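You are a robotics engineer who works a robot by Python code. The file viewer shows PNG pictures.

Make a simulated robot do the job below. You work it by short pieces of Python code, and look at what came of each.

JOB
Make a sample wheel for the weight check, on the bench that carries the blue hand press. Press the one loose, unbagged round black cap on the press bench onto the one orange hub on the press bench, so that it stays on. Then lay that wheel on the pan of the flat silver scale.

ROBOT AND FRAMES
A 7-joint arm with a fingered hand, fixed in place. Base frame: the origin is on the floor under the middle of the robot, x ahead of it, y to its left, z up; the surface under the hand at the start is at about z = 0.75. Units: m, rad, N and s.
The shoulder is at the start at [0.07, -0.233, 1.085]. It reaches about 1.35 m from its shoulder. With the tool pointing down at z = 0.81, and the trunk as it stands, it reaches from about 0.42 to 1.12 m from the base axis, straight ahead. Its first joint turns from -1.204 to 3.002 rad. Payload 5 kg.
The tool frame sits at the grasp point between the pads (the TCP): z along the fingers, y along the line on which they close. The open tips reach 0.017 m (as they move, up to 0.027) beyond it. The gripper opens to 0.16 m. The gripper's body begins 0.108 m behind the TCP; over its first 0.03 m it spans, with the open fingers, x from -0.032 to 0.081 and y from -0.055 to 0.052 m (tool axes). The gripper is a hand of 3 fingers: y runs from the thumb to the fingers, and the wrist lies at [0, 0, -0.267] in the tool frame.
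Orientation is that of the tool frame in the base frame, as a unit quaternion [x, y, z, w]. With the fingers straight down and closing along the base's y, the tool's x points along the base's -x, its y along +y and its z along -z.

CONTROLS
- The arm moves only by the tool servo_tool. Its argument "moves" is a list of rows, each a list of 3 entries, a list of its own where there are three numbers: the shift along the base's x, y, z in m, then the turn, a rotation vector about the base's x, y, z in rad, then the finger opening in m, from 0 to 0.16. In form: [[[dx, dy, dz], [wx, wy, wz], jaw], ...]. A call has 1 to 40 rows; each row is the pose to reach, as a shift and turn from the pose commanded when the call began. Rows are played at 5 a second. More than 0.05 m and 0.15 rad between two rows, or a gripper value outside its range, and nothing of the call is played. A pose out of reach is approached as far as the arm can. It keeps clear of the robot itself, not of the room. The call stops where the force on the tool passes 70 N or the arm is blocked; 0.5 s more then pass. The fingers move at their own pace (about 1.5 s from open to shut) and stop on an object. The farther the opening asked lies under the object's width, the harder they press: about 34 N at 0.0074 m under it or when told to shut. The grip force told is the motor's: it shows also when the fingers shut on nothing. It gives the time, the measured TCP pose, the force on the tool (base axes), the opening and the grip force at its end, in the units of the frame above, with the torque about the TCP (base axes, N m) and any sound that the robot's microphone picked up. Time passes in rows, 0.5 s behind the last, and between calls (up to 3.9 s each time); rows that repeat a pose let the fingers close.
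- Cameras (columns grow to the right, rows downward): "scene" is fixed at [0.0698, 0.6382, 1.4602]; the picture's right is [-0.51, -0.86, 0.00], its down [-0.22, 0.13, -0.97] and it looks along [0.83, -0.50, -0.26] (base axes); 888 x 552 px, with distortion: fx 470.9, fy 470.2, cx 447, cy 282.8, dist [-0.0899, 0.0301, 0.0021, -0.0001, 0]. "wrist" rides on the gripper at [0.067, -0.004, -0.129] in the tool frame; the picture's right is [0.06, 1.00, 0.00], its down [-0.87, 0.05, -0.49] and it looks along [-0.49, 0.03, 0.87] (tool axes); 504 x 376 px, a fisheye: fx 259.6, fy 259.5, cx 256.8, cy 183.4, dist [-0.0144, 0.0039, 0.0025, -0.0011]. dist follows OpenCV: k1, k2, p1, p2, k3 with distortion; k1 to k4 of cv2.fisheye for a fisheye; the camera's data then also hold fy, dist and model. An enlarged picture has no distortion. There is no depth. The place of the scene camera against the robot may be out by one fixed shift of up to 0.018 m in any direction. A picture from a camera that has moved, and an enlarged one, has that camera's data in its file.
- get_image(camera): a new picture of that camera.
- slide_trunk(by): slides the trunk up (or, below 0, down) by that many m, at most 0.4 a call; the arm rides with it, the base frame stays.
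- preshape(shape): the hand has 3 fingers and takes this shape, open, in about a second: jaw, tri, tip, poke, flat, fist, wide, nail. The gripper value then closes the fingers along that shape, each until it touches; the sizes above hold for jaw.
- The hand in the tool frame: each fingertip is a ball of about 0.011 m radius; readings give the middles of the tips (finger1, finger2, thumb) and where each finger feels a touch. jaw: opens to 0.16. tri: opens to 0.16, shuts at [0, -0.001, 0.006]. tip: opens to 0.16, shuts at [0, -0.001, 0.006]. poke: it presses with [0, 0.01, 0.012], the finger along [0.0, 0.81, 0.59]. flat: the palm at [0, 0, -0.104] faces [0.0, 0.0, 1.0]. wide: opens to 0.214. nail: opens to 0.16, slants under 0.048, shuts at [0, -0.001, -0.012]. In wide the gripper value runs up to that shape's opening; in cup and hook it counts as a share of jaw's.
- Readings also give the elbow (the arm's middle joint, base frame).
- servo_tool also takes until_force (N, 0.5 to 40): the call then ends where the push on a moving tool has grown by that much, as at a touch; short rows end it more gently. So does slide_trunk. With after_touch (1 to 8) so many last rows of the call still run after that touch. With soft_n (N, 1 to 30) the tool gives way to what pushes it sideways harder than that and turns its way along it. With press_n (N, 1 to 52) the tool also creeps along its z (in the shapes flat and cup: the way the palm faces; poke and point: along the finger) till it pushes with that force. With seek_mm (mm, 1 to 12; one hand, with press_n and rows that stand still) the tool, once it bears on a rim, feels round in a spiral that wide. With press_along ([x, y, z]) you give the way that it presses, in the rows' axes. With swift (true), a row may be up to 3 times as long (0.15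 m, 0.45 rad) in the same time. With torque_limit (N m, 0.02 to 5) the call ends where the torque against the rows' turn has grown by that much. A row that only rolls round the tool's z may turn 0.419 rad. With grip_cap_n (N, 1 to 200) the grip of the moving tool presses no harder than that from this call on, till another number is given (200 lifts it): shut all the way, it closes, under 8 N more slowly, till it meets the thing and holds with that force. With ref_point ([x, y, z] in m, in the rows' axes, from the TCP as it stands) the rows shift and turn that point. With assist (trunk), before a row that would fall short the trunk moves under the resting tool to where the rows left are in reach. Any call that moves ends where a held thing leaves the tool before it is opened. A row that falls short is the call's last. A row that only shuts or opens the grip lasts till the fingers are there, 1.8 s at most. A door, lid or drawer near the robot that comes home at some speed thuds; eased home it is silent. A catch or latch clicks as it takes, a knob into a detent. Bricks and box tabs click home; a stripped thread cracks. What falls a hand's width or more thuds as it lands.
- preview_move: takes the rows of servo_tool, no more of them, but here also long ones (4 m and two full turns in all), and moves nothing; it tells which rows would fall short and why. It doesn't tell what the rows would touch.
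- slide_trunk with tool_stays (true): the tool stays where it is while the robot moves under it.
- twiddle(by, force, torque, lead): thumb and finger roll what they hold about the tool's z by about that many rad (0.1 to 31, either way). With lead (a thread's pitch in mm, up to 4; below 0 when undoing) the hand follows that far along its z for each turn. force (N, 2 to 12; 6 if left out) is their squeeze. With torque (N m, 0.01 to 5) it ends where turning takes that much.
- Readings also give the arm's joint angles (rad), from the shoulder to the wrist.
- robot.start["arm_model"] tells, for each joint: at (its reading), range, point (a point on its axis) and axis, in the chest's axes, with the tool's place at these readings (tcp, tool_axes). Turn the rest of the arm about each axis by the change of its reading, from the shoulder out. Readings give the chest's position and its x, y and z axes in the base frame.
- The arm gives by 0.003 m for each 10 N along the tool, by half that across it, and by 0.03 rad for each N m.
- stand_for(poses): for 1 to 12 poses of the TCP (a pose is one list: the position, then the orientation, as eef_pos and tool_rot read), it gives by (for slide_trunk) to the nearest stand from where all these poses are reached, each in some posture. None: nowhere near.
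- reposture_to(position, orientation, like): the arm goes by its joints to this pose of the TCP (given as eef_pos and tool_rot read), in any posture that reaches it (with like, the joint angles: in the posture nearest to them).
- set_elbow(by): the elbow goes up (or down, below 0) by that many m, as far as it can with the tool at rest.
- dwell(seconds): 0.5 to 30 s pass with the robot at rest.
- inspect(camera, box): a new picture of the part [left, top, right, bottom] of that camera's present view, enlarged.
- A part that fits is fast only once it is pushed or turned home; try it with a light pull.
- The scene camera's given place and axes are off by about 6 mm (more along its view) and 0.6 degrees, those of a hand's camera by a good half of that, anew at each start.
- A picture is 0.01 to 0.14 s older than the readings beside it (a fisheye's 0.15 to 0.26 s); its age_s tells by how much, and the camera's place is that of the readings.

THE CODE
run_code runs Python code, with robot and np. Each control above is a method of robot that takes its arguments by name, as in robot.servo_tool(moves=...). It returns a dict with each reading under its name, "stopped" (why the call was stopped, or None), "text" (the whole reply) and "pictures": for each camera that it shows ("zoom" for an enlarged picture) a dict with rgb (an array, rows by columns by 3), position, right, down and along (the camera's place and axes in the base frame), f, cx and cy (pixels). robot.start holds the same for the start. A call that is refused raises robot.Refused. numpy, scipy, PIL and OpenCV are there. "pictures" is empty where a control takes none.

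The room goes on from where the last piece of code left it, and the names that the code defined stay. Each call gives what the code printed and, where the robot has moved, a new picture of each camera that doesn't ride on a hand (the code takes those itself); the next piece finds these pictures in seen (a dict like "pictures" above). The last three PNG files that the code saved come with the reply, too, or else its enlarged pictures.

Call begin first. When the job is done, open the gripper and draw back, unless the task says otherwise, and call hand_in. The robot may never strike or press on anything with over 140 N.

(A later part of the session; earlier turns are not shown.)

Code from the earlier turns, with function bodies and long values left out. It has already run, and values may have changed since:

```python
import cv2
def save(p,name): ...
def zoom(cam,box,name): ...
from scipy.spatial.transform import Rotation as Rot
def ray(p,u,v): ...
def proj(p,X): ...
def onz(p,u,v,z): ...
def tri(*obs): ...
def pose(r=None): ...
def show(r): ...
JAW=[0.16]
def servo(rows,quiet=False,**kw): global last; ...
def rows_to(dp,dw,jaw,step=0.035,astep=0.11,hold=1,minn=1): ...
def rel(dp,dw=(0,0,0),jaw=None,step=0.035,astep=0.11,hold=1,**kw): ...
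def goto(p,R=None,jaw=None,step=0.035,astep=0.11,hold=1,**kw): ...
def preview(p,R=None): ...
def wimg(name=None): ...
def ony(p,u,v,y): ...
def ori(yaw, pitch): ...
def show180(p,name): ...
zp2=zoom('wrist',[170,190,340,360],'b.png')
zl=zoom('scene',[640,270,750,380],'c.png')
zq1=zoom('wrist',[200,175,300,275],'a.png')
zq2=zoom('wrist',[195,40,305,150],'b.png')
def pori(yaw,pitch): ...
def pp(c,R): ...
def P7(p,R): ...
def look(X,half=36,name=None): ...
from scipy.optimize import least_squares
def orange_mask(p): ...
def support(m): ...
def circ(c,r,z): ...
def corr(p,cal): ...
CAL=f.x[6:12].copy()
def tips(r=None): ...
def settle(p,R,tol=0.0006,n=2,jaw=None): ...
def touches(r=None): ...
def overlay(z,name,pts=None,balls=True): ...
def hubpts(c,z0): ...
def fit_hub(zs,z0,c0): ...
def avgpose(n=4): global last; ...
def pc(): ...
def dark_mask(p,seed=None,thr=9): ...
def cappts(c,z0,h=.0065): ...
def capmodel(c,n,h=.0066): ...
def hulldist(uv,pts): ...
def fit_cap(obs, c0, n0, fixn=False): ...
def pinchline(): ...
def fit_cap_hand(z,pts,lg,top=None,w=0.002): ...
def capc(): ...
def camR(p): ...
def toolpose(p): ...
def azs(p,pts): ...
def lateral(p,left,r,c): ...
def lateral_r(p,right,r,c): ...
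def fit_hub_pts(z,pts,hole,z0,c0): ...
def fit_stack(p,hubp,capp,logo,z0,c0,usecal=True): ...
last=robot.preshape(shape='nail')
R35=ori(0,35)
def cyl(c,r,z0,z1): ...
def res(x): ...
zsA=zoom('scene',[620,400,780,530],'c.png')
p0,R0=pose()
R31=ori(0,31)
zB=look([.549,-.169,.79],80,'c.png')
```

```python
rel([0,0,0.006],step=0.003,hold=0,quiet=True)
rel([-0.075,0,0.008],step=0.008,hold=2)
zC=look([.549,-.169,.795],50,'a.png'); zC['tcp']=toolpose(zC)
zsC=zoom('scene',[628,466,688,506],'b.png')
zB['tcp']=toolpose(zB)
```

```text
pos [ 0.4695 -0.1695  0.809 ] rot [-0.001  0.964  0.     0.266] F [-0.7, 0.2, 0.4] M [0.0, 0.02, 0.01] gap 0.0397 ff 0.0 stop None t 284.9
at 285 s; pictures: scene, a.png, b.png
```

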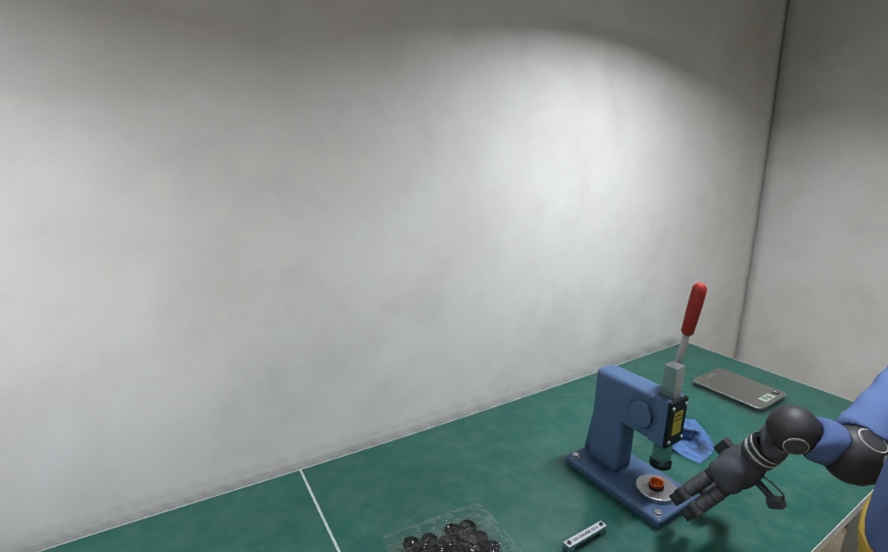

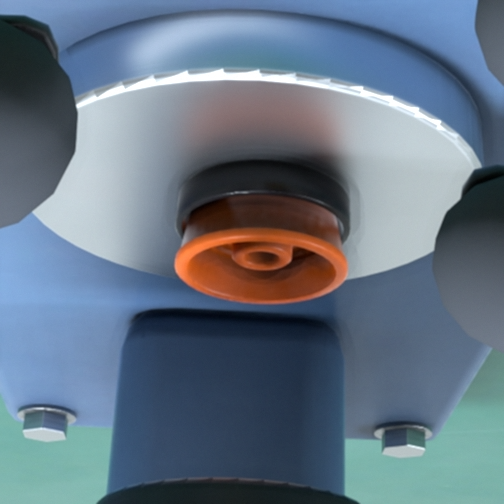

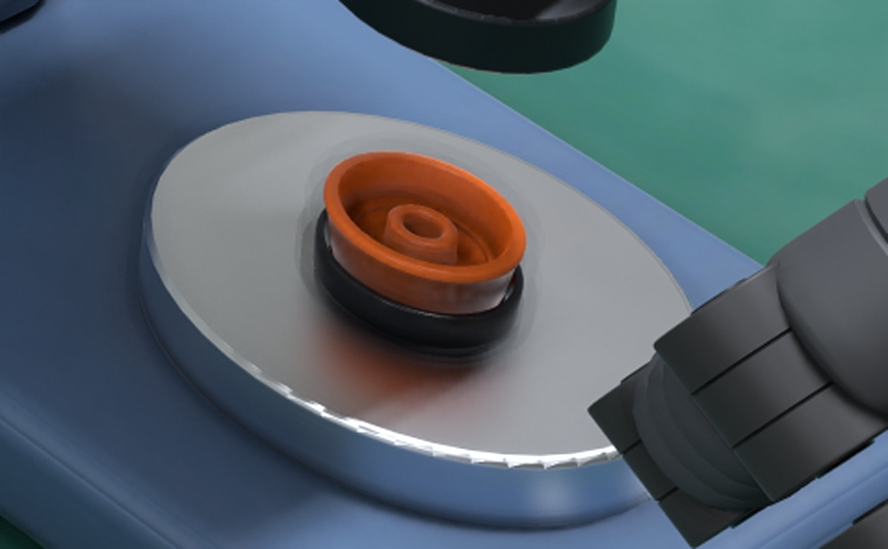

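```python
print(tri((corr(zq2,CAL),205,262),(corr(zp2,CAL),170,144)))
for y in (-0.25,-0.255,-0.26): print(ony(corr(zq2,CAL),205,262,y),ony(corr(zp2,CAL),170,144,y))
zq1['tcp']=toolpose(zq1)
for y in (-0.23,-0.24): print(y,ony(corr(zq1,CAL),264,411,y),ony(corr(zq1,CAL),242,84,y),ony(corr(zq2,CAL),219,316,y),ony(zl,468,72,y),ony(zl,397,313,y))
PIV=np.array([.583,-.232,.957])
def lever_pose(phi,beta,r=0.22,piv=None):
    piv=PIV if piv is None else piv
    ph=np.radians(phi); b=np.radians(beta)
    er=np.array([-np.sin(ph),0,np.cos(ph)]); et=np.array([-np.cos(ph),0,-np.sin(ph)])
    zt=np.cos(b)*np.array([0,1.,0])+np.sin(b)*et
    xt=er; yt=np.cross(zt,xt)
    return piv+r*er,Rot.from_matrix(np.stack([xt,yt,zt],1))
for beta in (20,35,50):
    print(beta,robot.stand_for(poses=[P7(*lever_pose(ph,beta)) for ph in (8,30,50,70,90,110,125)])['text'])
print(last['trunk travel left (down, up)'])
```

```text
(array([ 0.5832, -0.243 ,  0.9549]), [0.0019, 0.0019])
[ 0.5822 -0.25    0.9573] [ 0.5778 -0.25    0.9566]
[ 0.58   -0.255   0.9594] [ 0.5755 -0.255   0.9575]
[ 0.5777 -0.26    0.9615] [ 0.5732 -0.26    0.9585]
-0.23 [ 0.5463 -0.23    1.2171] [ 0.5612 -0.23    1.1139] [ 0.5833 -0.23    0.9716] [ 0.5569 -0.23    1.2236] [ 0.5713 -0.23    1.1171]
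-0.24 [ 0.5431 -0.24    1.2141] [ 0.5576 -0.24    1.1136] [ 0.579  -0.24    0.9752] [ 0.5625 -0.24    1.2209] [ 0.577  -0.24    1.1131]
20 by: 0.0
35 by: 0.0
50 by: 0.0
[-0.818, 0.122]
at 285 s; pictures: scene
```

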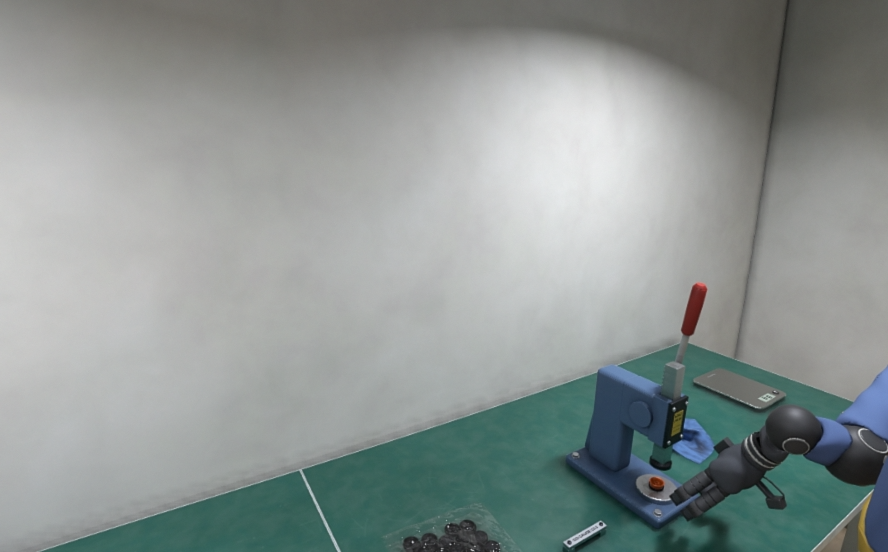

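```python
rel([-0.01,0,0.03],quiet=True,hold=0)
goto([0.46,-0.45,0.88],ori(0,25),step=0.03,hold=0)
last=robot.preshape(shape='jaw'); JAW[0]=0.16
goto([0.52,-0.52,1.0],ori(40,30),jaw=0.08,hold=0,grip_cap_n=200)
print(last['joint angles'],last['elbow'])
pL,RL=lever_pose(8,30)
pre=pL-RL.apply([0,0,0.13]); print(pre,RL.as_quat())
preview(pre,RL)
```

```text
pos [ 0.4605 -0.4508  0.8776] rot [ 0.003  0.976 -0.002  0.219] F [-0.2, 0.2, -0.3] M [0.01, 0.0, 0.03] gap 0.0397 ff 0.1 stop None t 290.5
pos [ 0.4764 -0.4662  0.9093] rot [-0.084  0.97   0.021  0.227] F [0.1, 0.3, 0.2] M [0.0, -0.01, 0.02] gap 0.0976 ff 0.1 stop None t 292.7
[-0.087, -0.082, 0.569, 2.377, 0.719, -2.014, -2.941] [0.0502, -0.2063, 0.8647]
[ 0.6167 -0.3446  1.1839] [ 0.328   0.6536  0.3774 -0.5682]
would fall short: row 1, 2, 3, 4, 5, 6, 7, 8, 9, 10, 11, 12, 13, 14, 15 (row 1: joint 6 at its end (1 is at the shoulder); short by 0.021 m and 0.14 rad; another posture of the arm reaches the last pose; with assist the robot looks for a place from which the rows are in reach)
fingertips at the last pose, as now bent (base frame): [[0.655, -0.314, 1.203], [0.659, -0.313, 1.173], [0.559, -0.373, 1.175]]
at 293 s; pictures: scene
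```

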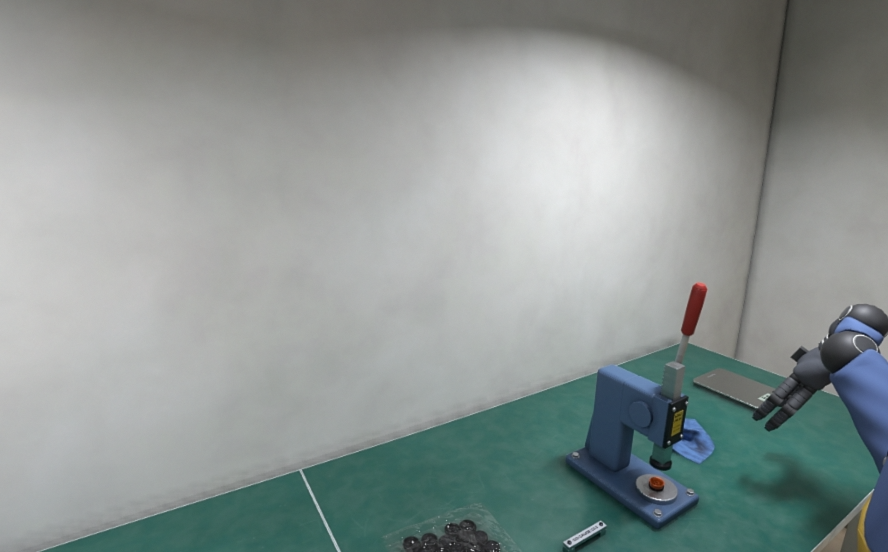

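```python
AM=robot.start['arm_model']; Q0=np.array(AM['at']); PT=np.array(AM['point']); AX=np.array(AM['axis']); RG=np.array(AM['range'])
TR0=Rot.from_matrix(np.array(AM['tool_axes']).T)
def fk(q,chest=None):
    Rr=Rot.identity(); t=np.zeros(3); pts=[]
    for i in range(7):
        p=Rr.apply(PT[i])+t; a=Rr.apply(AX[i]/np.linalg.norm(AX[i])); pts.append(p)
        D=Rot.from_rotvec(a*(q[i]-Q0[i])); Rr=D*Rr; t=D.apply(t-p)+p
    tcp=Rr.apply(AM['tcp'])+t
    C=Rot.from_matrix(np.array(last['chest axes']).T); c=np.array(last['chest position']).copy()
    if chest is not None: c[2]=chest
    return C.apply(tcp)+c,C*Rr*TR0,C.apply(np.array(pts))+c
print(fk(last['joint angles'])[0],last['eef_pos'],fk(last['joint angles'])[2])
def ik(p,R,q0,chest=None,w=0.002):
    def res(q):
        a,b,_=fk(q,chest); return np.r_[a-p,0.3*(b*R.inv()).as_rotvec(),w*(q-q0)]
    f=least_squares(res,np.clip(q0,RG[:,0]+.051,RG[:,1]-.051),bounds=(RG[:,0]+.05,RG[:,1]-.05),max_nfev=60); return f.x,np.linalg.norm(f.fun[:6])
for chest in (1.43,1.25,1.1):
  for q7 in (-2,2):
    q=np.array([0.5,1.4,0,1.8,0,0.5,q7]); print('chest',chest,q7)
    for ph in (8,50,90,125):
        q,e=ik(*lever_pose(ph,30),q,chest); print(ph,q.round(2),round(e,4),fk(q,chest)[2][3].round(2))
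```

```text
[ 0.4748 -0.4644  0.9123] [0.4764, -0.4662, 0.9093] [[ 0.0718 -0.1428  1.4284]
 [ 0.0718 -0.2308  1.4287]
 [ 0.057  -0.2176  1.2614]
 [ 0.0542 -0.207   0.8667]
 [ 0.3466 -0.4015  1.1076]
 [ 0.3585 -0.484   1.1515]
 [ 0.3824 -0.48    1.1022]]
chest 1.43 -2
8 [ 1.72  0.96 -2.52  1.7   1.13  1.46 -2.95] 0.0475 [ 0.41 -0.68  1.45]
50 [ 0.9   1.12 -1.54  1.69  1.42  1.96 -2.95] 0.2002 [ 0.29 -0.72  1.26]
90 [ 0.3   1.02 -0.89  1.63  1.42  1.96 -2.95] 0.3787 [ 0.19 -0.7   1.14]
125 [ 0.08  0.82 -0.54  1.49  1.42  1.96 -2.95] 0.5479 [ 0.14 -0.63  1.04]
chest 1.43 2
8 [ 0.85  1.07 -0.89  1.8  -1.38  1.18  1.72] 0.0001 [ 0.31 -0.71  1.25]
50 [ 0.64  1.42 -0.94  2.23 -0.88  0.81  1.32] 0.0 [ 0.16 -0.78  1.35]
90 [ 0.39  1.54 -1.16  2.31 -0.41  0.39  0.56] 0.0 [ 0.11 -0.79  1.39]
125 [ 0.21  1.38 -1.27  2.11  0.01  0.33 -0.12] 0.0 [ 0.11 -0.78  1.3 ]
chest 1.25 -2
8 [ 2.1   1.11 -2.52  1.91  0.79  1.41 -2.95] 0.021 [ 0.32 -0.72  1.36]
50 [ 2.01  1.19 -2.52  1.91  1.42  1.74 -2.95] 0.1846 [ 0.29 -0.74  1.32]
90 [ 0.18  1.19 -0.47  1.94  1.42  1.96 -2.95] 0.3203 [ 0.15 -0.75  1.04]
125 [-0.09  0.81 -0.02  1.89  1.42  1.96 -2.95] 0.4753 [ 0.07 -0.64  0.86]
chest 1.25 2
8 [ 0.96  1.14 -0.74  1.93 -1.15  1.29  2.2 ] 0.0001 [ 0.3  -0.73  1.13]
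50 [ 0.85  1.52 -0.8   2.34 -0.81  1.    1.69] 0.0 [ 0.13 -0.79  1.24]
90 [ 1.04  1.71 -1.43  2.46 -0.54  0.58  0.84] 0.0201 [ 0.04 -0.79  1.28]
125 [ 0.83  1.63 -1.7   2.4  -0.05  0.29  0.06] 0.0 [ 0.07 -0.79  1.25]
chest 1.1 -2
8 [ 1.95  1.27 -1.89  1.96  0.3   1.41 -2.95] 0.0003 [ 0.26 -0.76  1.17]
50 [ 2.36  1.21 -2.52  1.99  1.42  1.69 -2.69] 0.1476 [ 0.25 -0.75  1.24]
90 [ 0.19  1.36 -0.22  2.08  1.42  1.96 -2.95] 0.2638 [ 0.13 -0.78  0.99]
125 [-0.08  0.88  0.28  2.13  1.42  1.96 -2.95] 0.4015 [ 0.08 -0.67  0.75]
chest 1.1 2
8 [ 1.09  1.12 -0.61  1.93 -0.96  1.35  2.62] 0.0001 [ 0.32 -0.73  1.01]
50 [ 1.02  1.51 -0.62  2.32 -0.74  1.16  2.05] 0.0 [ 0.14 -0.79  1.1 ]
90 [ 2.92  1.91 -2.52  2.46 -1.16  0.84  1.14] 0.0469 [ 0.06 -0.77  0.93]
125 [ 2.49  2.09 -2.52  2.46 -0.92  0.47  0.29] 0.0386 [-0.06 -0.73  0.88]
at 293 s; pictures: none, as the robot has not moved
```

```python
qn=np.array(last['joint angles'])
pT,RT=np.array([0.55,-0.62,1.0]),ori(0,15)
qT,e=ik(pT,RT,np.array([0.2,1.4,-0.8,2.1,-0.6,0,0.5])); print(qT,e)
for s in np.linspace(0,1,11):
    a,b,pts=fk(qn+(qT-qn)*s); print(round(s,1),a.round(2),b.apply([0,0,1]).round(2),pts[3].round(2),pts[5].round(2))
```

```text
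[ 0.2992  1.6811 -0.5921  2.1016 -1.0285 -0.1682  0.4482] 1.6494697516554683e-05
0.0 [ 0.47 -0.46  0.91] [ 0.44  0.07 -0.9 ] [ 0.05 -0.21  0.87] [ 0.36 -0.48  1.15]
0.1 [ 0.55 -0.53  0.97] [ 0.49 -0.19 -0.85] [ 0.08 -0.3   0.87] [ 0.42 -0.48  1.2 ]
0.2 [ 0.63 -0.57  1.05] [ 0.6  -0.39 -0.7 ] [ 0.1  -0.39  0.89] [ 0.47 -0.47  1.24]
0.3 [ 0.71 -0.57  1.13] [ 0.73 -0.46 -0.51] [ 0.12 -0.48  0.93] [ 0.51 -0.44  1.27]
0.4 [ 0.77 -0.53  1.19] [ 0.86 -0.4  -0.33] [ 0.14 -0.56  0.98] [ 0.54 -0.42  1.28]
0.5 [ 0.81 -0.48  1.21] [ 0.94 -0.24 -0.25] [ 0.15 -0.63  1.04] [ 0.56 -0.41  1.28]
0.6 [ 0.82 -0.43  1.19] [ 0.96 -0.06 -0.29] [ 0.15 -0.69  1.12] [ 0.56 -0.42  1.26]
0.7 [ 0.8  -0.42  1.13] [ 0.9   0.08 -0.43] [ 0.15 -0.74  1.2 ] [ 0.56 -0.44  1.25]
0.8 [ 0.75 -0.45  1.07] [ 0.76  0.13 -0.64] [ 0.14 -0.77  1.29] [ 0.55 -0.49  1.24]
0.9 [ 0.66 -0.52  1.02] [ 0.54  0.09 -0.84] [ 0.12 -0.79  1.39] [ 0.52 -0.55  1.24]
1.0 [ 0.55 -0.62  1.  ] [ 0.26  0.   -0.97] [ 0.09 -0.79  1.48] [ 0.48 -0.62  1.26]
at 293 s; pictures: none, as the robot has not moved
```

```python
for s in (0.3,0.65,1.0):
    q=qn+(qT-qn)*s; a,b,_=fk(q)
    try:
        last=robot.reposture_to(position=[float(x) for x in a],orientation=[float(x) for x in b.as_quat()],like=[float(x) for x in q]); show(last); print(last['joint angles'],q.round(2))
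    except robot.Refused as ex:
        print('refused',ex); break
```

```text
pos [ 0.7074 -0.5667  1.1339] rot [-0.055  0.866 -0.287  0.405] F [-0.2, -0.3, 0.3] M [0.01, 0.03, -0.02] gap 0.08 ff 0.1 stop None t 296.2
[0.026, 0.48, 0.195, 2.306, 0.209, -1.471, -1.902] [ 0.03  0.45  0.22  2.29  0.19 -1.46 -1.92]
pos [ 0.8142 -0.4215  1.1607] rot [-0.224  0.791 -0.142  0.551] F [0.4, -0.2, -0.7] M [-0.02, -0.01, 0.05] gap 0.08 ff 0.0 stop None t 300.2
[0.215, 1.117, -0.272, 2.21, -0.379, -0.833, -0.702] [ 0.16  1.06 -0.19  2.2  -0.42 -0.81 -0.74]
pos [ 0.5511 -0.6234  0.9985] rot [0.002 0.991 0.003 0.13 ] F [0.5, -0.4, -0.4] M [0.02, -0.01, 0.0] gap 0.08 ff 0.0 stop None t 303.2
[0.293, 1.681, -0.572, 2.112, -1.044, -0.169, 0.463] [ 0.3   1.68 -0.59  2.1  -1.03 -0.17  0.45]
at 303 s; pictures: scene
```

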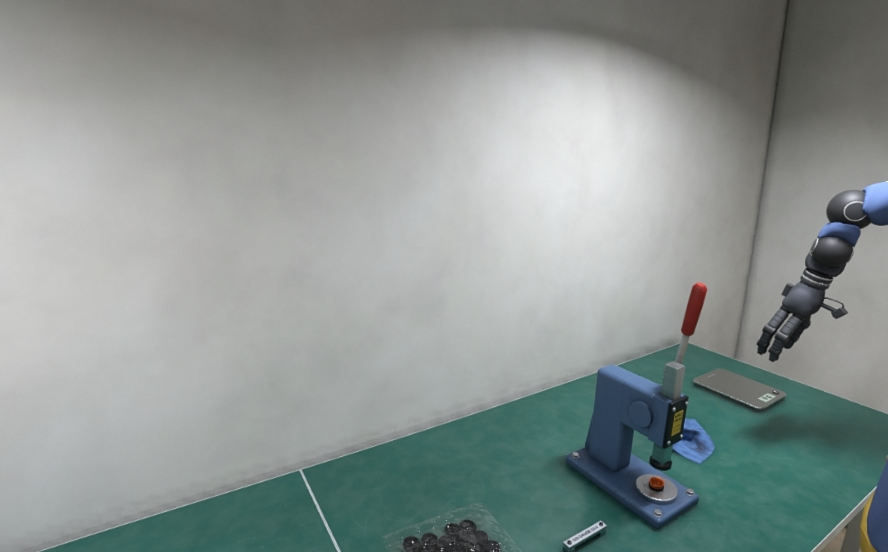

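```python
_,Rv=lever_pose(8,0)
preview([0.585,-0.40,1.0],Rv)
goto([0.585,-0.40,1.0],Rv,jaw=0.10,hold=3); print(last['joint angles'],last['elbow'])
wv1=wimg('a.png'); zv1=look(PIV,50,'b.png'); zv1['tcp']=toolpose(zv1)
```

```text
every row is in reach
fingertips at the last pose, as now bent (base frame): [[0.633, -0.393, 1.023], [0.637, -0.393, 0.993], [0.533, -0.395, 0.993]]
pos [ 0.5838 -0.3981  1.0017] rot [ 0.462  0.535  0.532 -0.466] F [0.8, -0.1, 0.5] M [0.02, 0.02, -0.02] gap 0.0967 ff 0.0 stop None t 308.0
[0.463, 1.316, -0.965, 1.641, -0.506, 1.253, 1.997] [0.1675, -0.7704, 1.284]
at 308 s; pictures: scene, a.png, b.png
```

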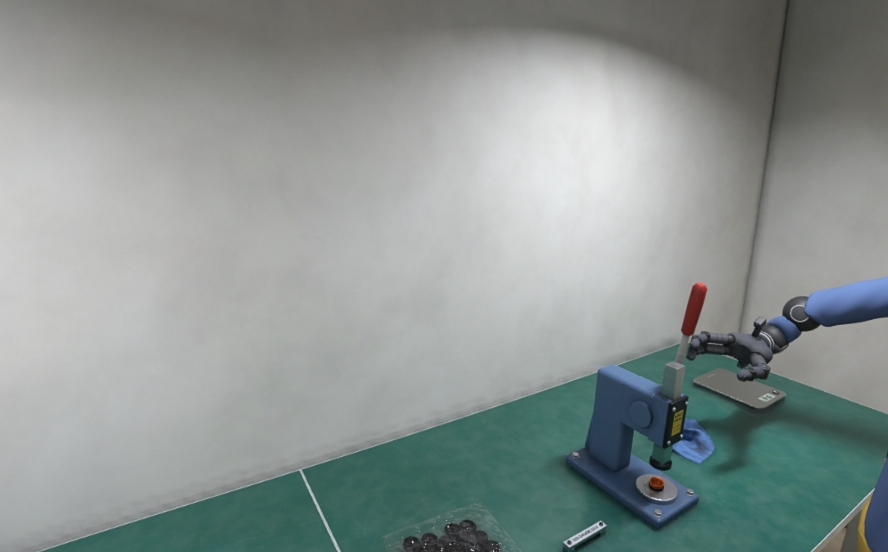

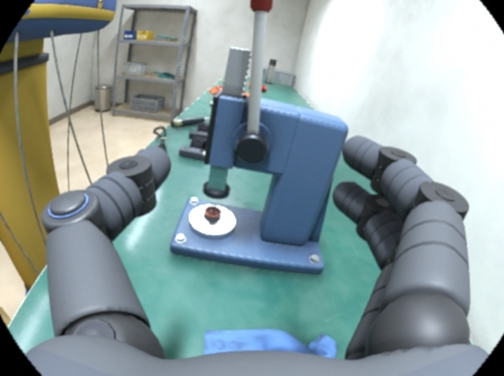

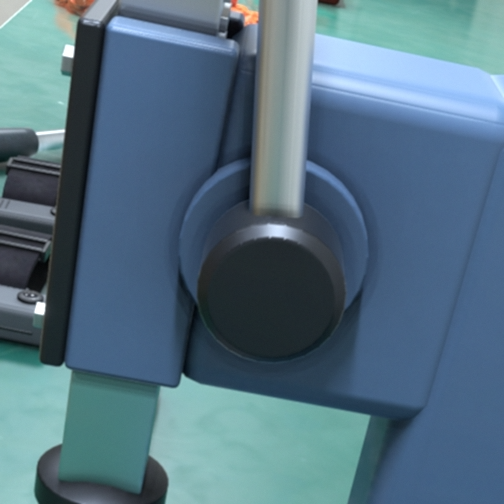

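```python
goto([0.585,-0.40,0.91],Rv,hold=3,quiet=True); zv2=look(PIV,50,'a.png'); zv2['tcp']=toolpose(zv2)
goto([0.555,-0.36,1.18],Rv,hold=3,quiet=True); zv3=look([.553,-.232,1.17],75,'b.png'); zv3['tcp']=toolpose(zv3)
pL,RL=lever_pose(8,30)
goto(pL-RL.apply([0,0,0.09]),RL,hold=3); zv4=look([.553,-.232,1.17],85,'c.png'); zv4['tcp']=toolpose(zv4)
print(last['joint angles'],last['elbow'])
```

```text
pos [ 0.597 -0.309  1.179] rot [ 0.327  0.654  0.378 -0.568] F [1.0, -0.4, 0.2] M [-0.06, 0.03, -0.02] gap 0.0967 ff 0.1 stop None t 315.2
[1.379, 1.101, -1.578, 1.623, -1.443, 1.4, 1.401] [0.3548, -0.7173, 1.3729]
at 315 s; pictures: scene, a.png, b.png, c.png
```

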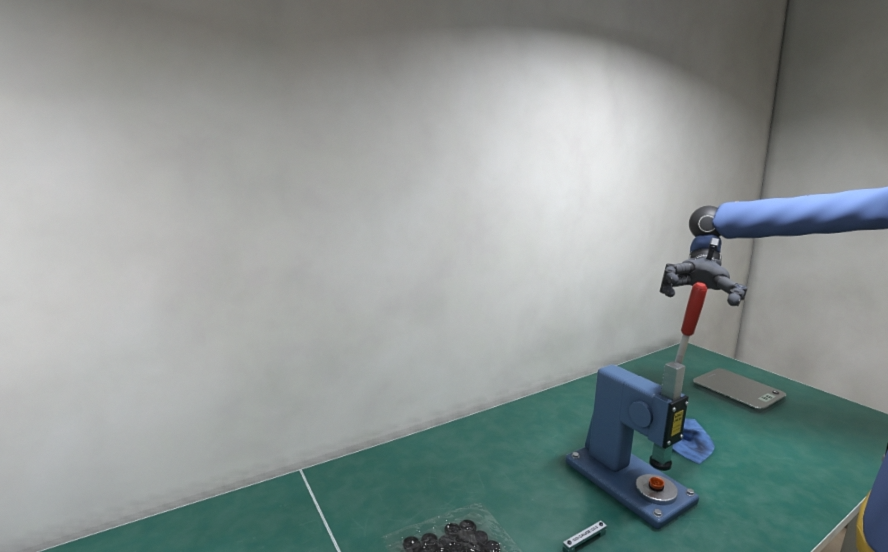

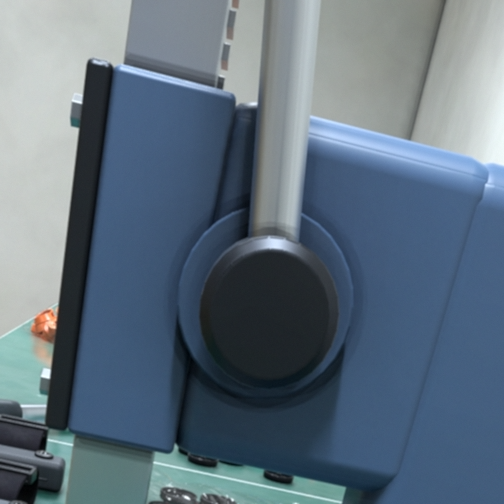

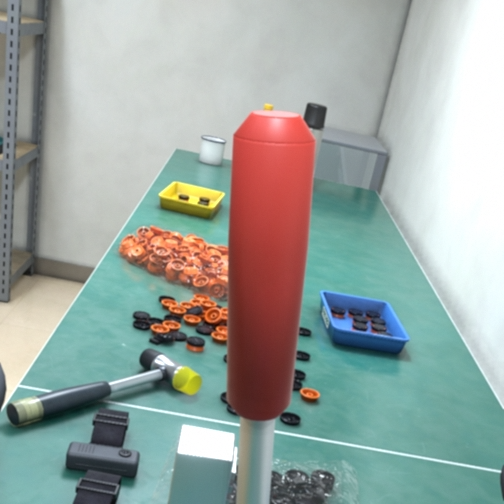

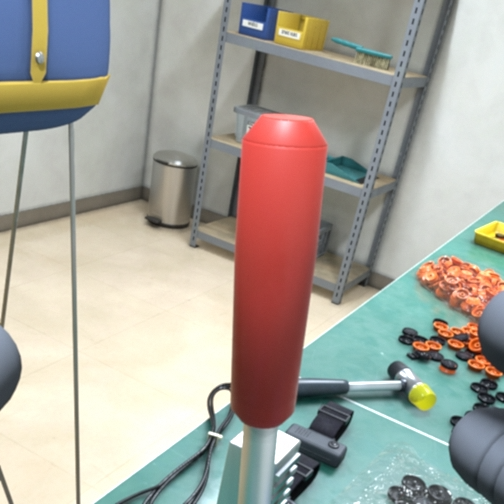

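```python
print('pivot',tri((corr(zv1,CAL),271,298),(corr(zv2,CAL),270,315)))
print('pivot3',tri((corr(zv1,CAL),271,298),(corr(zv2,CAL),270,315),(corr(zq2,CAL),205,262),(corr(zp2,CAL),170,144)))
top,e=tri((corr(zv3,CAL),275,114),(corr(zv4,CAL),287,117)); print('top',top,e)
hb,e=tri((corr(zv3,CAL),258,409),(corr(zv4,CAL),262,415)); print('hb',hb,e)
print(np.degrees(np.arctan2(hb[0]-top[0],top[2]-hb[2])))
for y in (-0.225,-0.23,-0.235): print(ony(corr(zv1,CAL),277,205,y),ony(corr(zv1,CAL),290,0,y),ony(corr(zv2,CAL),275,235,y),ony(corr(zv2,CAL),293,0,y))
```

```text
pivot (array([ 0.59  , -0.2336,  0.9494]), [0.0001, 0.0001])
pivot3 (array([ 0.5898, -0.2299,  0.9497]), [0.0017, 0.0009, 0.0014, 0.0036])
top [ 0.5497 -0.2233  1.2191] [0.0005, 0.0005]
hb [ 0.5659 -0.2235  1.116 ] [0.0001, 0.0001]
8.946195635629605
[ 0.5868 -0.225   0.9705] [ 0.5798 -0.225   1.0187] [ 0.5873 -0.225   0.9679] [ 0.5794 -0.225   1.0175]
[ 0.5865 -0.23    0.9722] [ 0.5796 -0.23    1.0195] [ 0.587 -0.23   0.968] [ 0.5793 -0.23    1.0168]
[ 0.5863 -0.235   0.9738] [ 0.5795 -0.235   1.0204] [ 0.5868 -0.235   0.9681] [ 0.5791 -0.235   1.0161]
at 315 s; pictures: none, as the robot has not moved
```

```python
PIV=np.array([.590,-.2233,.950])
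def beta_of(ph): return float(np.interp(ph,[10,80],[25,62]))
HT=np.array([0,0.010,-0.088])
def cage_pose(ph,r=0.23,ht=None,beta=None):
    h,R=lever_pose(ph,beta_of(ph) if beta is None else beta,r)
    return h-R.apply(HT if ht is None else ht),R
for chest in (1.43,1.52):
    q=np.array([0.85,1.07,-0.89,1.8,-1.3,1.18,1.72]); print(chest)
    for ph in (9,30,50,70,90,100,110):
        q,e=ik(*cage_pose(ph),q,chest); print(ph,q.round(2),round(e,4),fk(q,chest)[2][3].round(2),cage_pose(ph)[0].round(3))
print(last['chest position'],last['trunk travel left (down, up)'])
```

```text
1.43
9 [ 0.6   1.07 -0.7   2.04 -0.99  0.99  2.1 ] 0.0 [ 0.26 -0.71  1.21] [ 0.508 -0.148  1.17 ]
30 [ 0.65  1.14 -0.8   2.18 -1.15  0.84  1.66] 0.0 [ 0.25 -0.73  1.24] [ 0.424 -0.158  1.12 ]
50 [ 0.65  1.17 -0.87  2.31 -1.23  0.54  1.37] 0.0 [ 0.24 -0.74  1.25] [ 0.369 -0.17   1.044]
70 [ 0.58  1.18 -0.93  2.42 -1.23  0.1   1.17] 0.0 [ 0.22 -0.74  1.24] [ 0.347 -0.183  0.954]
90 [ 0.4   1.2  -0.99  2.44 -1.02 -0.36  0.86] 0.0 [ 0.18 -0.75  1.22] [ 0.36  -0.191  0.868]
100 [ 0.26  1.22 -1.01  2.4  -0.75 -0.52  0.56] 0.0 [ 0.15 -0.75  1.22] [ 0.378 -0.191  0.829]
110 [ 0.13  1.21 -1.02  2.34 -0.43 -0.58  0.22] 0.0 [ 0.12 -0.75  1.21] [ 0.402 -0.191  0.794]
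1.52
9 [ 0.59  1.04 -0.84  1.93 -1.05  0.97  1.89] 0.0 [ 0.27 -0.7   1.28] [ 0.508 -0.148  1.17 ]
30 [ 0.63  1.1  -0.94  2.07 -1.16  0.78  1.49] 0.0 [ 0.26 -0.72  1.3 ] [ 0.424 -0.158  1.12 ]
50 [ 0.61  1.14 -1.01  2.2  -1.18  0.45  1.22] 0.0 [ 0.24 -0.73  1.31] [ 0.369 -0.17   1.044]
70 [ 0.53  1.15 -1.08  2.29 -1.13  0.    1.  ] 0.0 [ 0.22 -0.73  1.31] [ 0.347 -0.183  0.954]
90 [ 0.37  1.16 -1.13  2.29 -0.84 -0.41  0.66] 0.0 [ 0.18 -0.74  1.29] [ 0.36  -0.191  0.868]
100 [ 0.25  1.16 -1.15  2.24 -0.57 -0.51  0.37] 0.0 [ 0.15 -0.74  1.28] [ 0.378 -0.191  0.829]
110 [ 0.16  1.14 -1.16  2.18 -0.27 -0.53  0.07] 0.0 [ 0.13 -0.73  1.26] [ 0.402 -0.191  0.794]
[0.0054, -0.0076, 1.4279] [-0.818, 0.122]
at 315 s; pictures: none, as the robot has not moved
```

```python
last=robot.slide_trunk(by=0.08,tool_stays=True); show(last)
p1,R1=cage_pose(8.8,ht=np.array([0,0,0.06])); goto(p1,R1,jaw=0.09,hold=1)
p2,R2=cage_pose(8.8,ht=np.array([0,0,-0.07])); preview(p2,R2)
goto(p2,R2,step=0.015,hold=1,until_force=5)
rel([0,0,0],jaw=0.008,hold=4,grip_cap_n=10)
print(last['fingertips'],last.get('touch'),last['joint angles'])
wimg('a.png'); zoom('scene',[620,220,790,380],'b.png');
```

```text
pos [ 0.5956 -0.3097  1.1778] rot [ 0.327  0.654  0.378 -0.568] F [0.2, 0.2, 0.1] M [0.03, 0.0, 0.02] gap 0.0967 ff 0.1 stop None t 316.9
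pos [ 0.5797 -0.2757  1.184 ] rot [ 0.352  0.638  0.407 -0.551] F [0.5, 0.1, -0.6] M [-0.06, -0.03, -0.01] gap 0.0889 ff 0.1 stop None t 318.1
every row is in reach
fingertips at the last pose, as now bent (base frame): [[0.571, -0.132, 1.193], [0.575, -0.132, 1.164], [0.473, -0.181, 1.163]]
pos [ 0.5258 -0.161   1.1706] rot [ 0.352  0.64   0.407 -0.549] F [0.7, -0.2, 0.0] M [0.0, 0.0, 0.02] gap 0.089 ff 0.1 stop None t 324.7
pos [ 0.5257 -0.1609  1.1707] rot [ 0.352  0.64   0.407 -0.548] F [-0.6, 0.1, 0.3] M [-0.02, 0.01, 0.01] gap 0.008 ff 0.0 stop None t 328.0
[[0.0147, 0.0158, 0.0062], [-0.0145, 0.0136, 0.0055], [0.0001, -0.0164, 0.0048]] None [0.902, 1.126, -1.25, 1.934, -0.757, 1.049, 2.023]
at 328 s; pictures: scene, a.png, b.png
```

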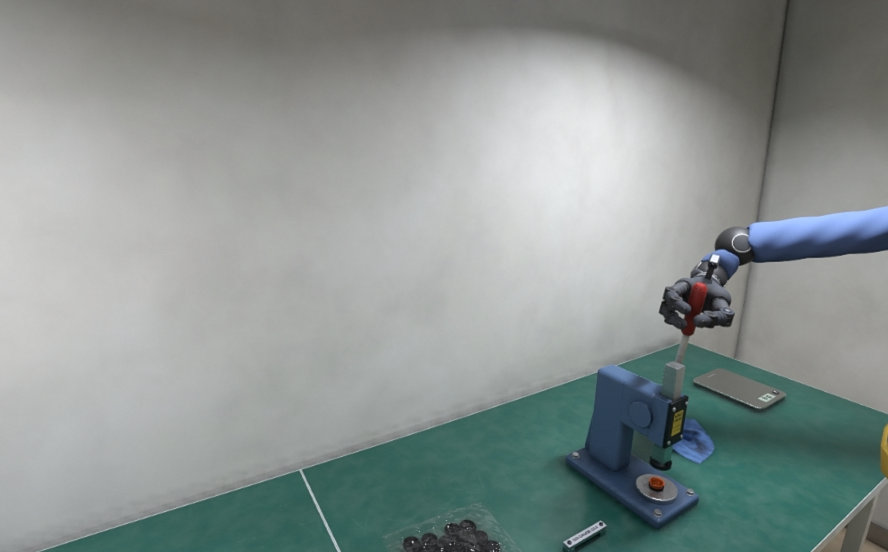

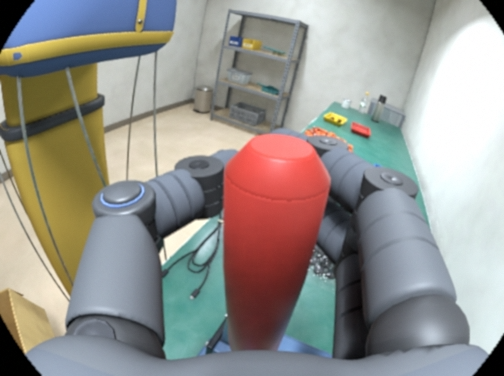

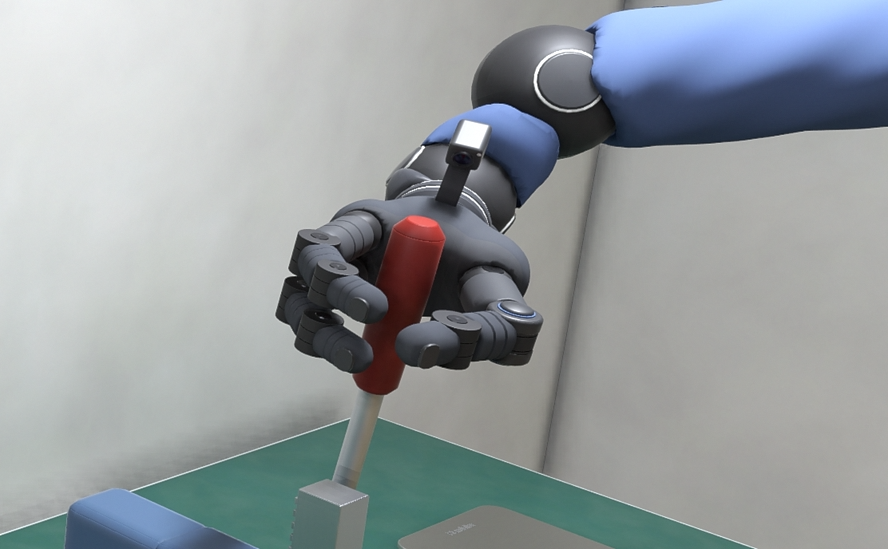

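```python
CMD=[p2,R2]
def path(poses,hold=1,jaw=None,**kw):
    p0,R0=CMD; jaw=JAW[0] if jaw is None else jaw
    rows=[[p-p0,(R*R0.inv()).as_rotvec(),jaw] for p,R in poses]; rows+= [rows[-1]]*hold
    r=servo(rows,**kw)
    if r['stopped'] is None and np.linalg.norm(np.array(r['eef_pos'])-poses[-1][0])<0.03: CMD[:]=poses[-1]
    else: CMD[:]=pose()
    for l in r['text'].split('\n'):
        if any(k in l for k in ('sound','click','short','mean force','touch:','crack')): print('  ',l)
    return r
HT=np.array([0,0.008,-0.084])
ps=[cage_pose(8.8,ht=np.array([0,0,-0.07])+(HT-[0,0,-0.07])*s) for s in (0.33,0.66,1)]+[cage_pose(ph) for ph in np.arange(10,35.1,2.5)]
path(ps,hold=3,until_force=15)
print(last['fingertips'],last['joint angles'])
wimg('a.png'); zs35=zoom('scene',[600,250,830,530],'b.png');
```

```text
pos [ 0.4113 -0.1639  1.1045] rot [ 0.199  0.8    0.384 -0.416] F [1.5, 0.8, 0.7] M [-0.06, 0.04, 0.05] gap 0.008 ff 0.1 stop None t 334.4
   mean force: [1.03, 0.29, 0.05]
   touch: [[0.0145, 0.0288, -0.0907], -, -]
[[0.0147, 0.0158, 0.0062], [-0.0145, 0.0136, 0.0055], [0.0001, -0.0164, 0.0048]] [1.007, 1.178, -1.412, 2.133, -0.948, 0.764, 1.485]
at 334 s; pictures: scene, a.png, b.png
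```

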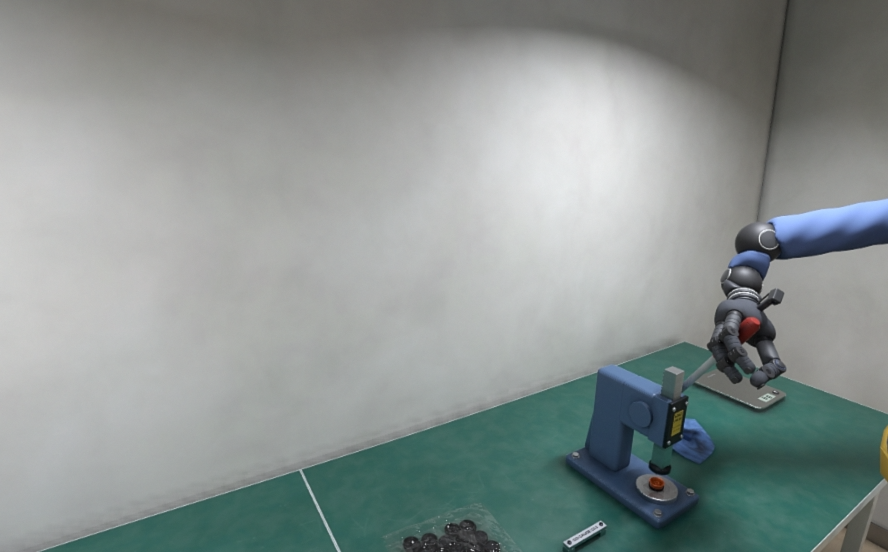

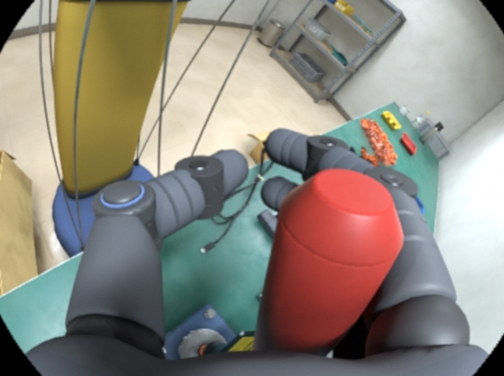

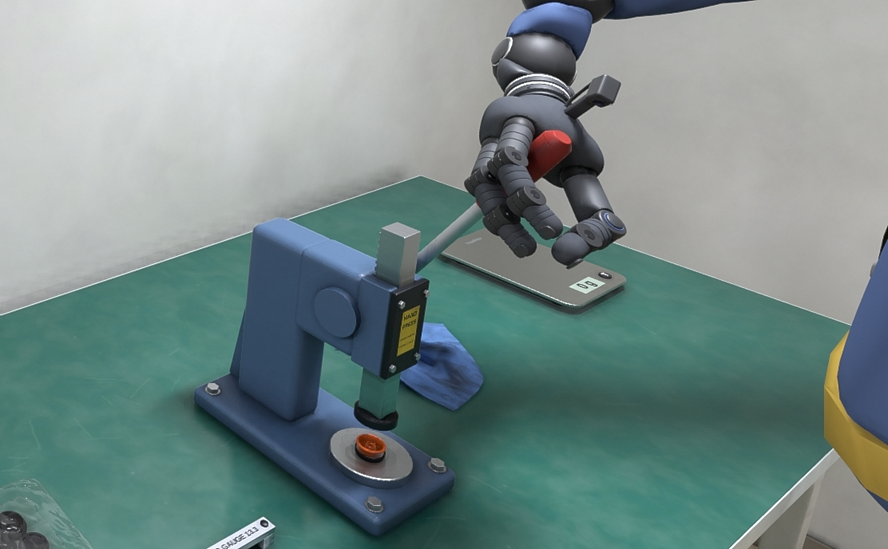

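```python
HT=np.array([0,0.008,-0.086])
path([cage_pose(ph) for ph in np.arange(37.5,85.1,2.5)],hold=3,until_force=12)
print(last['fingertips'],last['joint angles'],last['elbow'])
wimg('a.png'); zoom('scene',[600,300,850,540],'b.png'); zs85=zoom('scene',[628,455,688,506],'c.png')
```

```text
pos [ 0.3548 -0.1912  0.8893] rot [ 0.01  0.97  0.24 -0.04] F [1.0, 2.2, 0.9] M [-0.22, 0.06, -0.02] gap 0.0081 ff 0.0 stop None t 344.4
   mean force: [0.47, 2.03, 0.78]
   touch: [[0.0154, 0.0273, -0.0967], [-0.0153, 0.0268, -0.0954], -]
[[0.0147, 0.0158, 0.0062], [-0.0145, 0.0136, 0.0055], [0.0001, -0.0164, 0.0048]] [0.824, 1.183, -1.587, 2.33, -0.81, -0.325, 0.846] [0.2508, -0.7385, 1.3404]
at 344 s; pictures: scene, a.png, b.png, c.png
```

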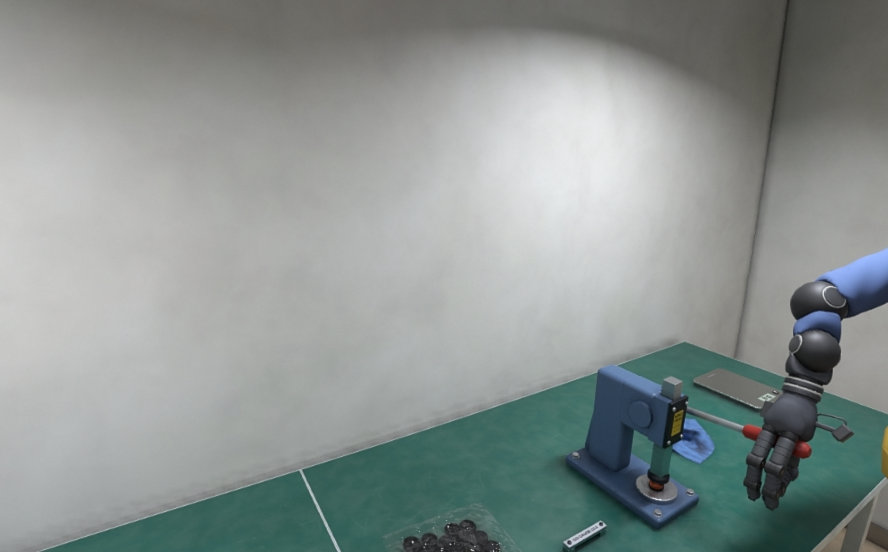

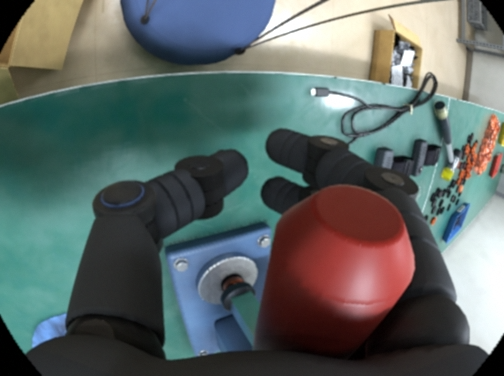

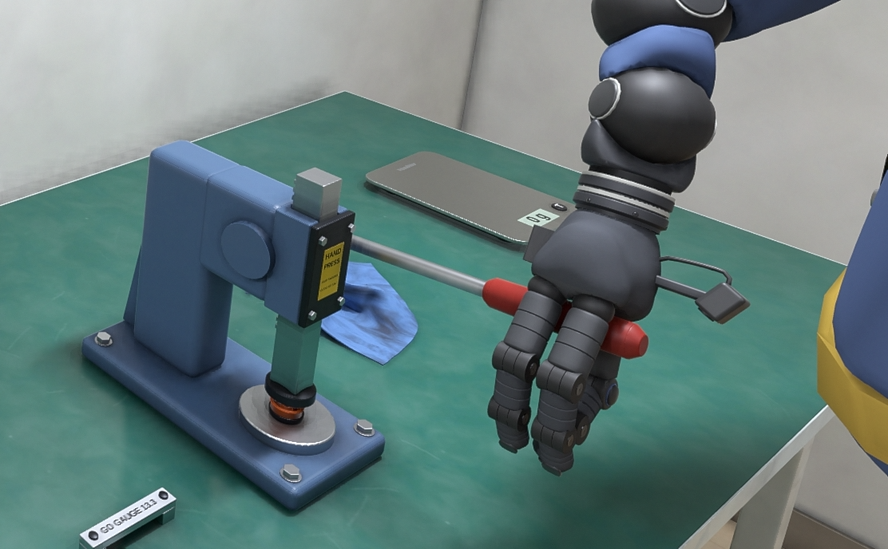

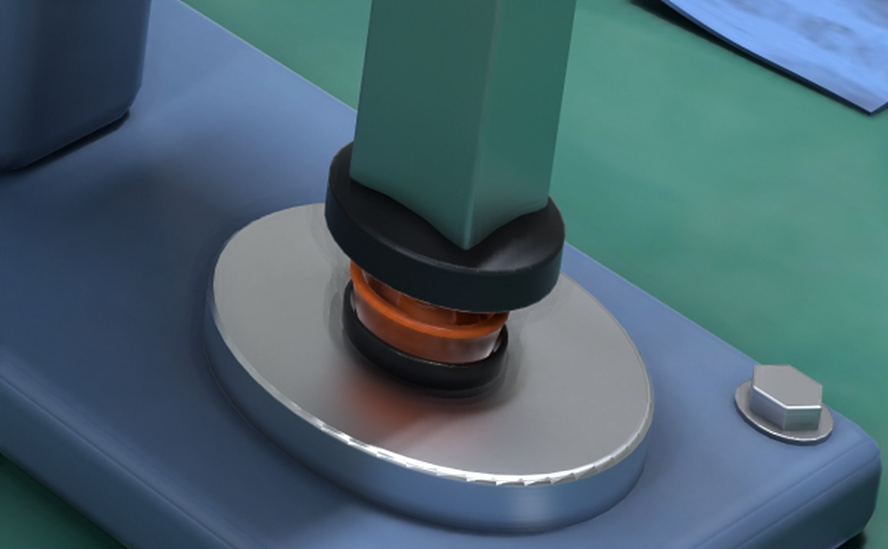

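```python
HT=np.array([0,0.003,-0.088])
path([cage_pose(ph) for ph in np.arange(86,108.1,1.0)],hold=0,until_force=7)
def phi_now():
    p,R=pose(); h=p+R.apply(HT)-PIV; return np.degrees(np.arctan2(-h[0],h[2]))
print(phi_now(),last['fingertips'])
zs_=zoom('scene',[628,455,688,506],'c.png')
```

```text
pos [ 0.3935 -0.1871  0.8087] rot [-0.039  0.96   0.24   0.143] F [-0.6, -1.9, 5.6] M [-0.06, 0.13, 0.03] gap 0.0078 ff 0.0 stop stopped in row 23: the force on the tool changed by as much as was asked; the commanded pose now lies on the row's line, as far along as the tool got t 349.8
   touch: [[0.0157, 0.0272, -0.1035], -, -]
106.66280161442523 [[0.0158, 0.0152, 0.0073], [-0.0145, 0.0136, 0.0055], [0.0001, -0.0164, 0.0048]]
at 350 s; pictures: scene, c.png
```

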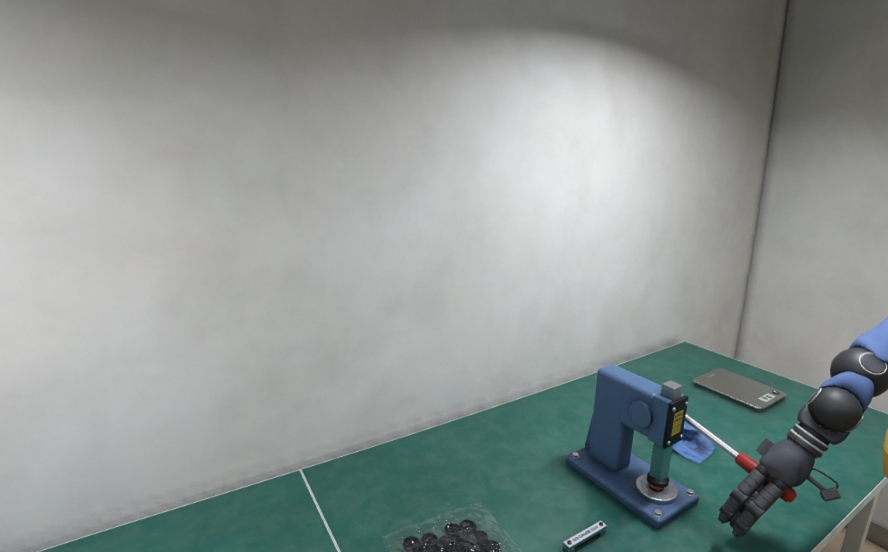

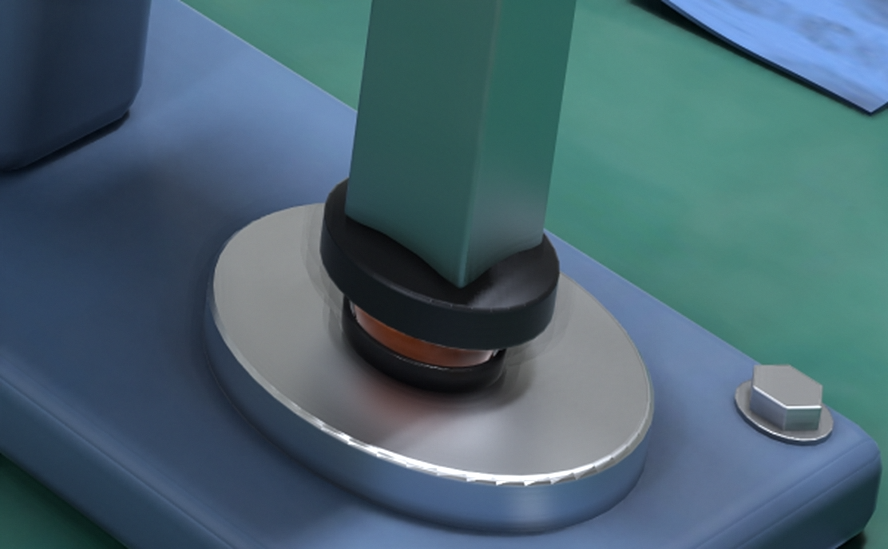

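```python
ref=zs_
def ramshift(z):
    a=cv2.cvtColor(ref['rgb'],cv2.COLOR_RGB2GRAY); b=cv2.cvtColor(z['rgb'],cv2.COLOR_RGB2GRAY)
    t=a[235:320,420:520]; m=cv2.matchTemplate(b[215:360,410:530],t,cv2.TM_CCOEFF_NORMED); y,x=np.unravel_index(m.argmax(),m.shape)
    return y-20
log=[]
def pushstep(ds):
    ph=np.radians(phi_now()); et=np.array([-np.cos(ph),0,-np.sin(ph)])
    r=servo([[et*ds/2,[0,0,0],JAW[0]]]+[[et*ds,[0,0,0],JAW[0]]]*3,quiet=True)
    z=robot.inspect(camera='scene',box=[628,455,688,506])['pictures']['zoom']
    F=np.array(r['wrist_force']); extra=[l for l in r['text'].split('\n') if not any(l.startswith(k) for k in ('time_s','eef','tool_rot','wrist_f','mean f','moment','finger','shape','touch','joint','elbow','trunk','chest'))]
    print('phi %.1f'%phi_now(),'F',F,'Ft %.1f'%(-F@et),'ram px',ramshift(z),'z',r['eef_pos'][2],r['stopped'],extra)
    return -F@et,z,extra
for i in range(5):
    Ft,z,ex=pushstep(0.002)
    if Ft>30 or ex: break
save(z,'a.png')
```

```text
phi 107.1 F [-1.2 -3.4  6.6] Ft 6.7 ram px 1 z 0.8067 None []
phi 107.8 F [-1.9 -4.5  5.5] Ft 5.8 ram px 1 z 0.8046 None []
phi 108.0 F [-1.  -2.6  7.5] Ft 7.4 ram px 2 z 0.8033 None []
phi 108.2 F [ 0.  -3.8  9.6] Ft 9.1 ram px 3 z 0.802 None []
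phi 108.9 F [-3.2 -2.3  8.9] Ft 9.5 ram px 3 z 0.7999 None []
at 355 s; pictures: scene, a.png
```

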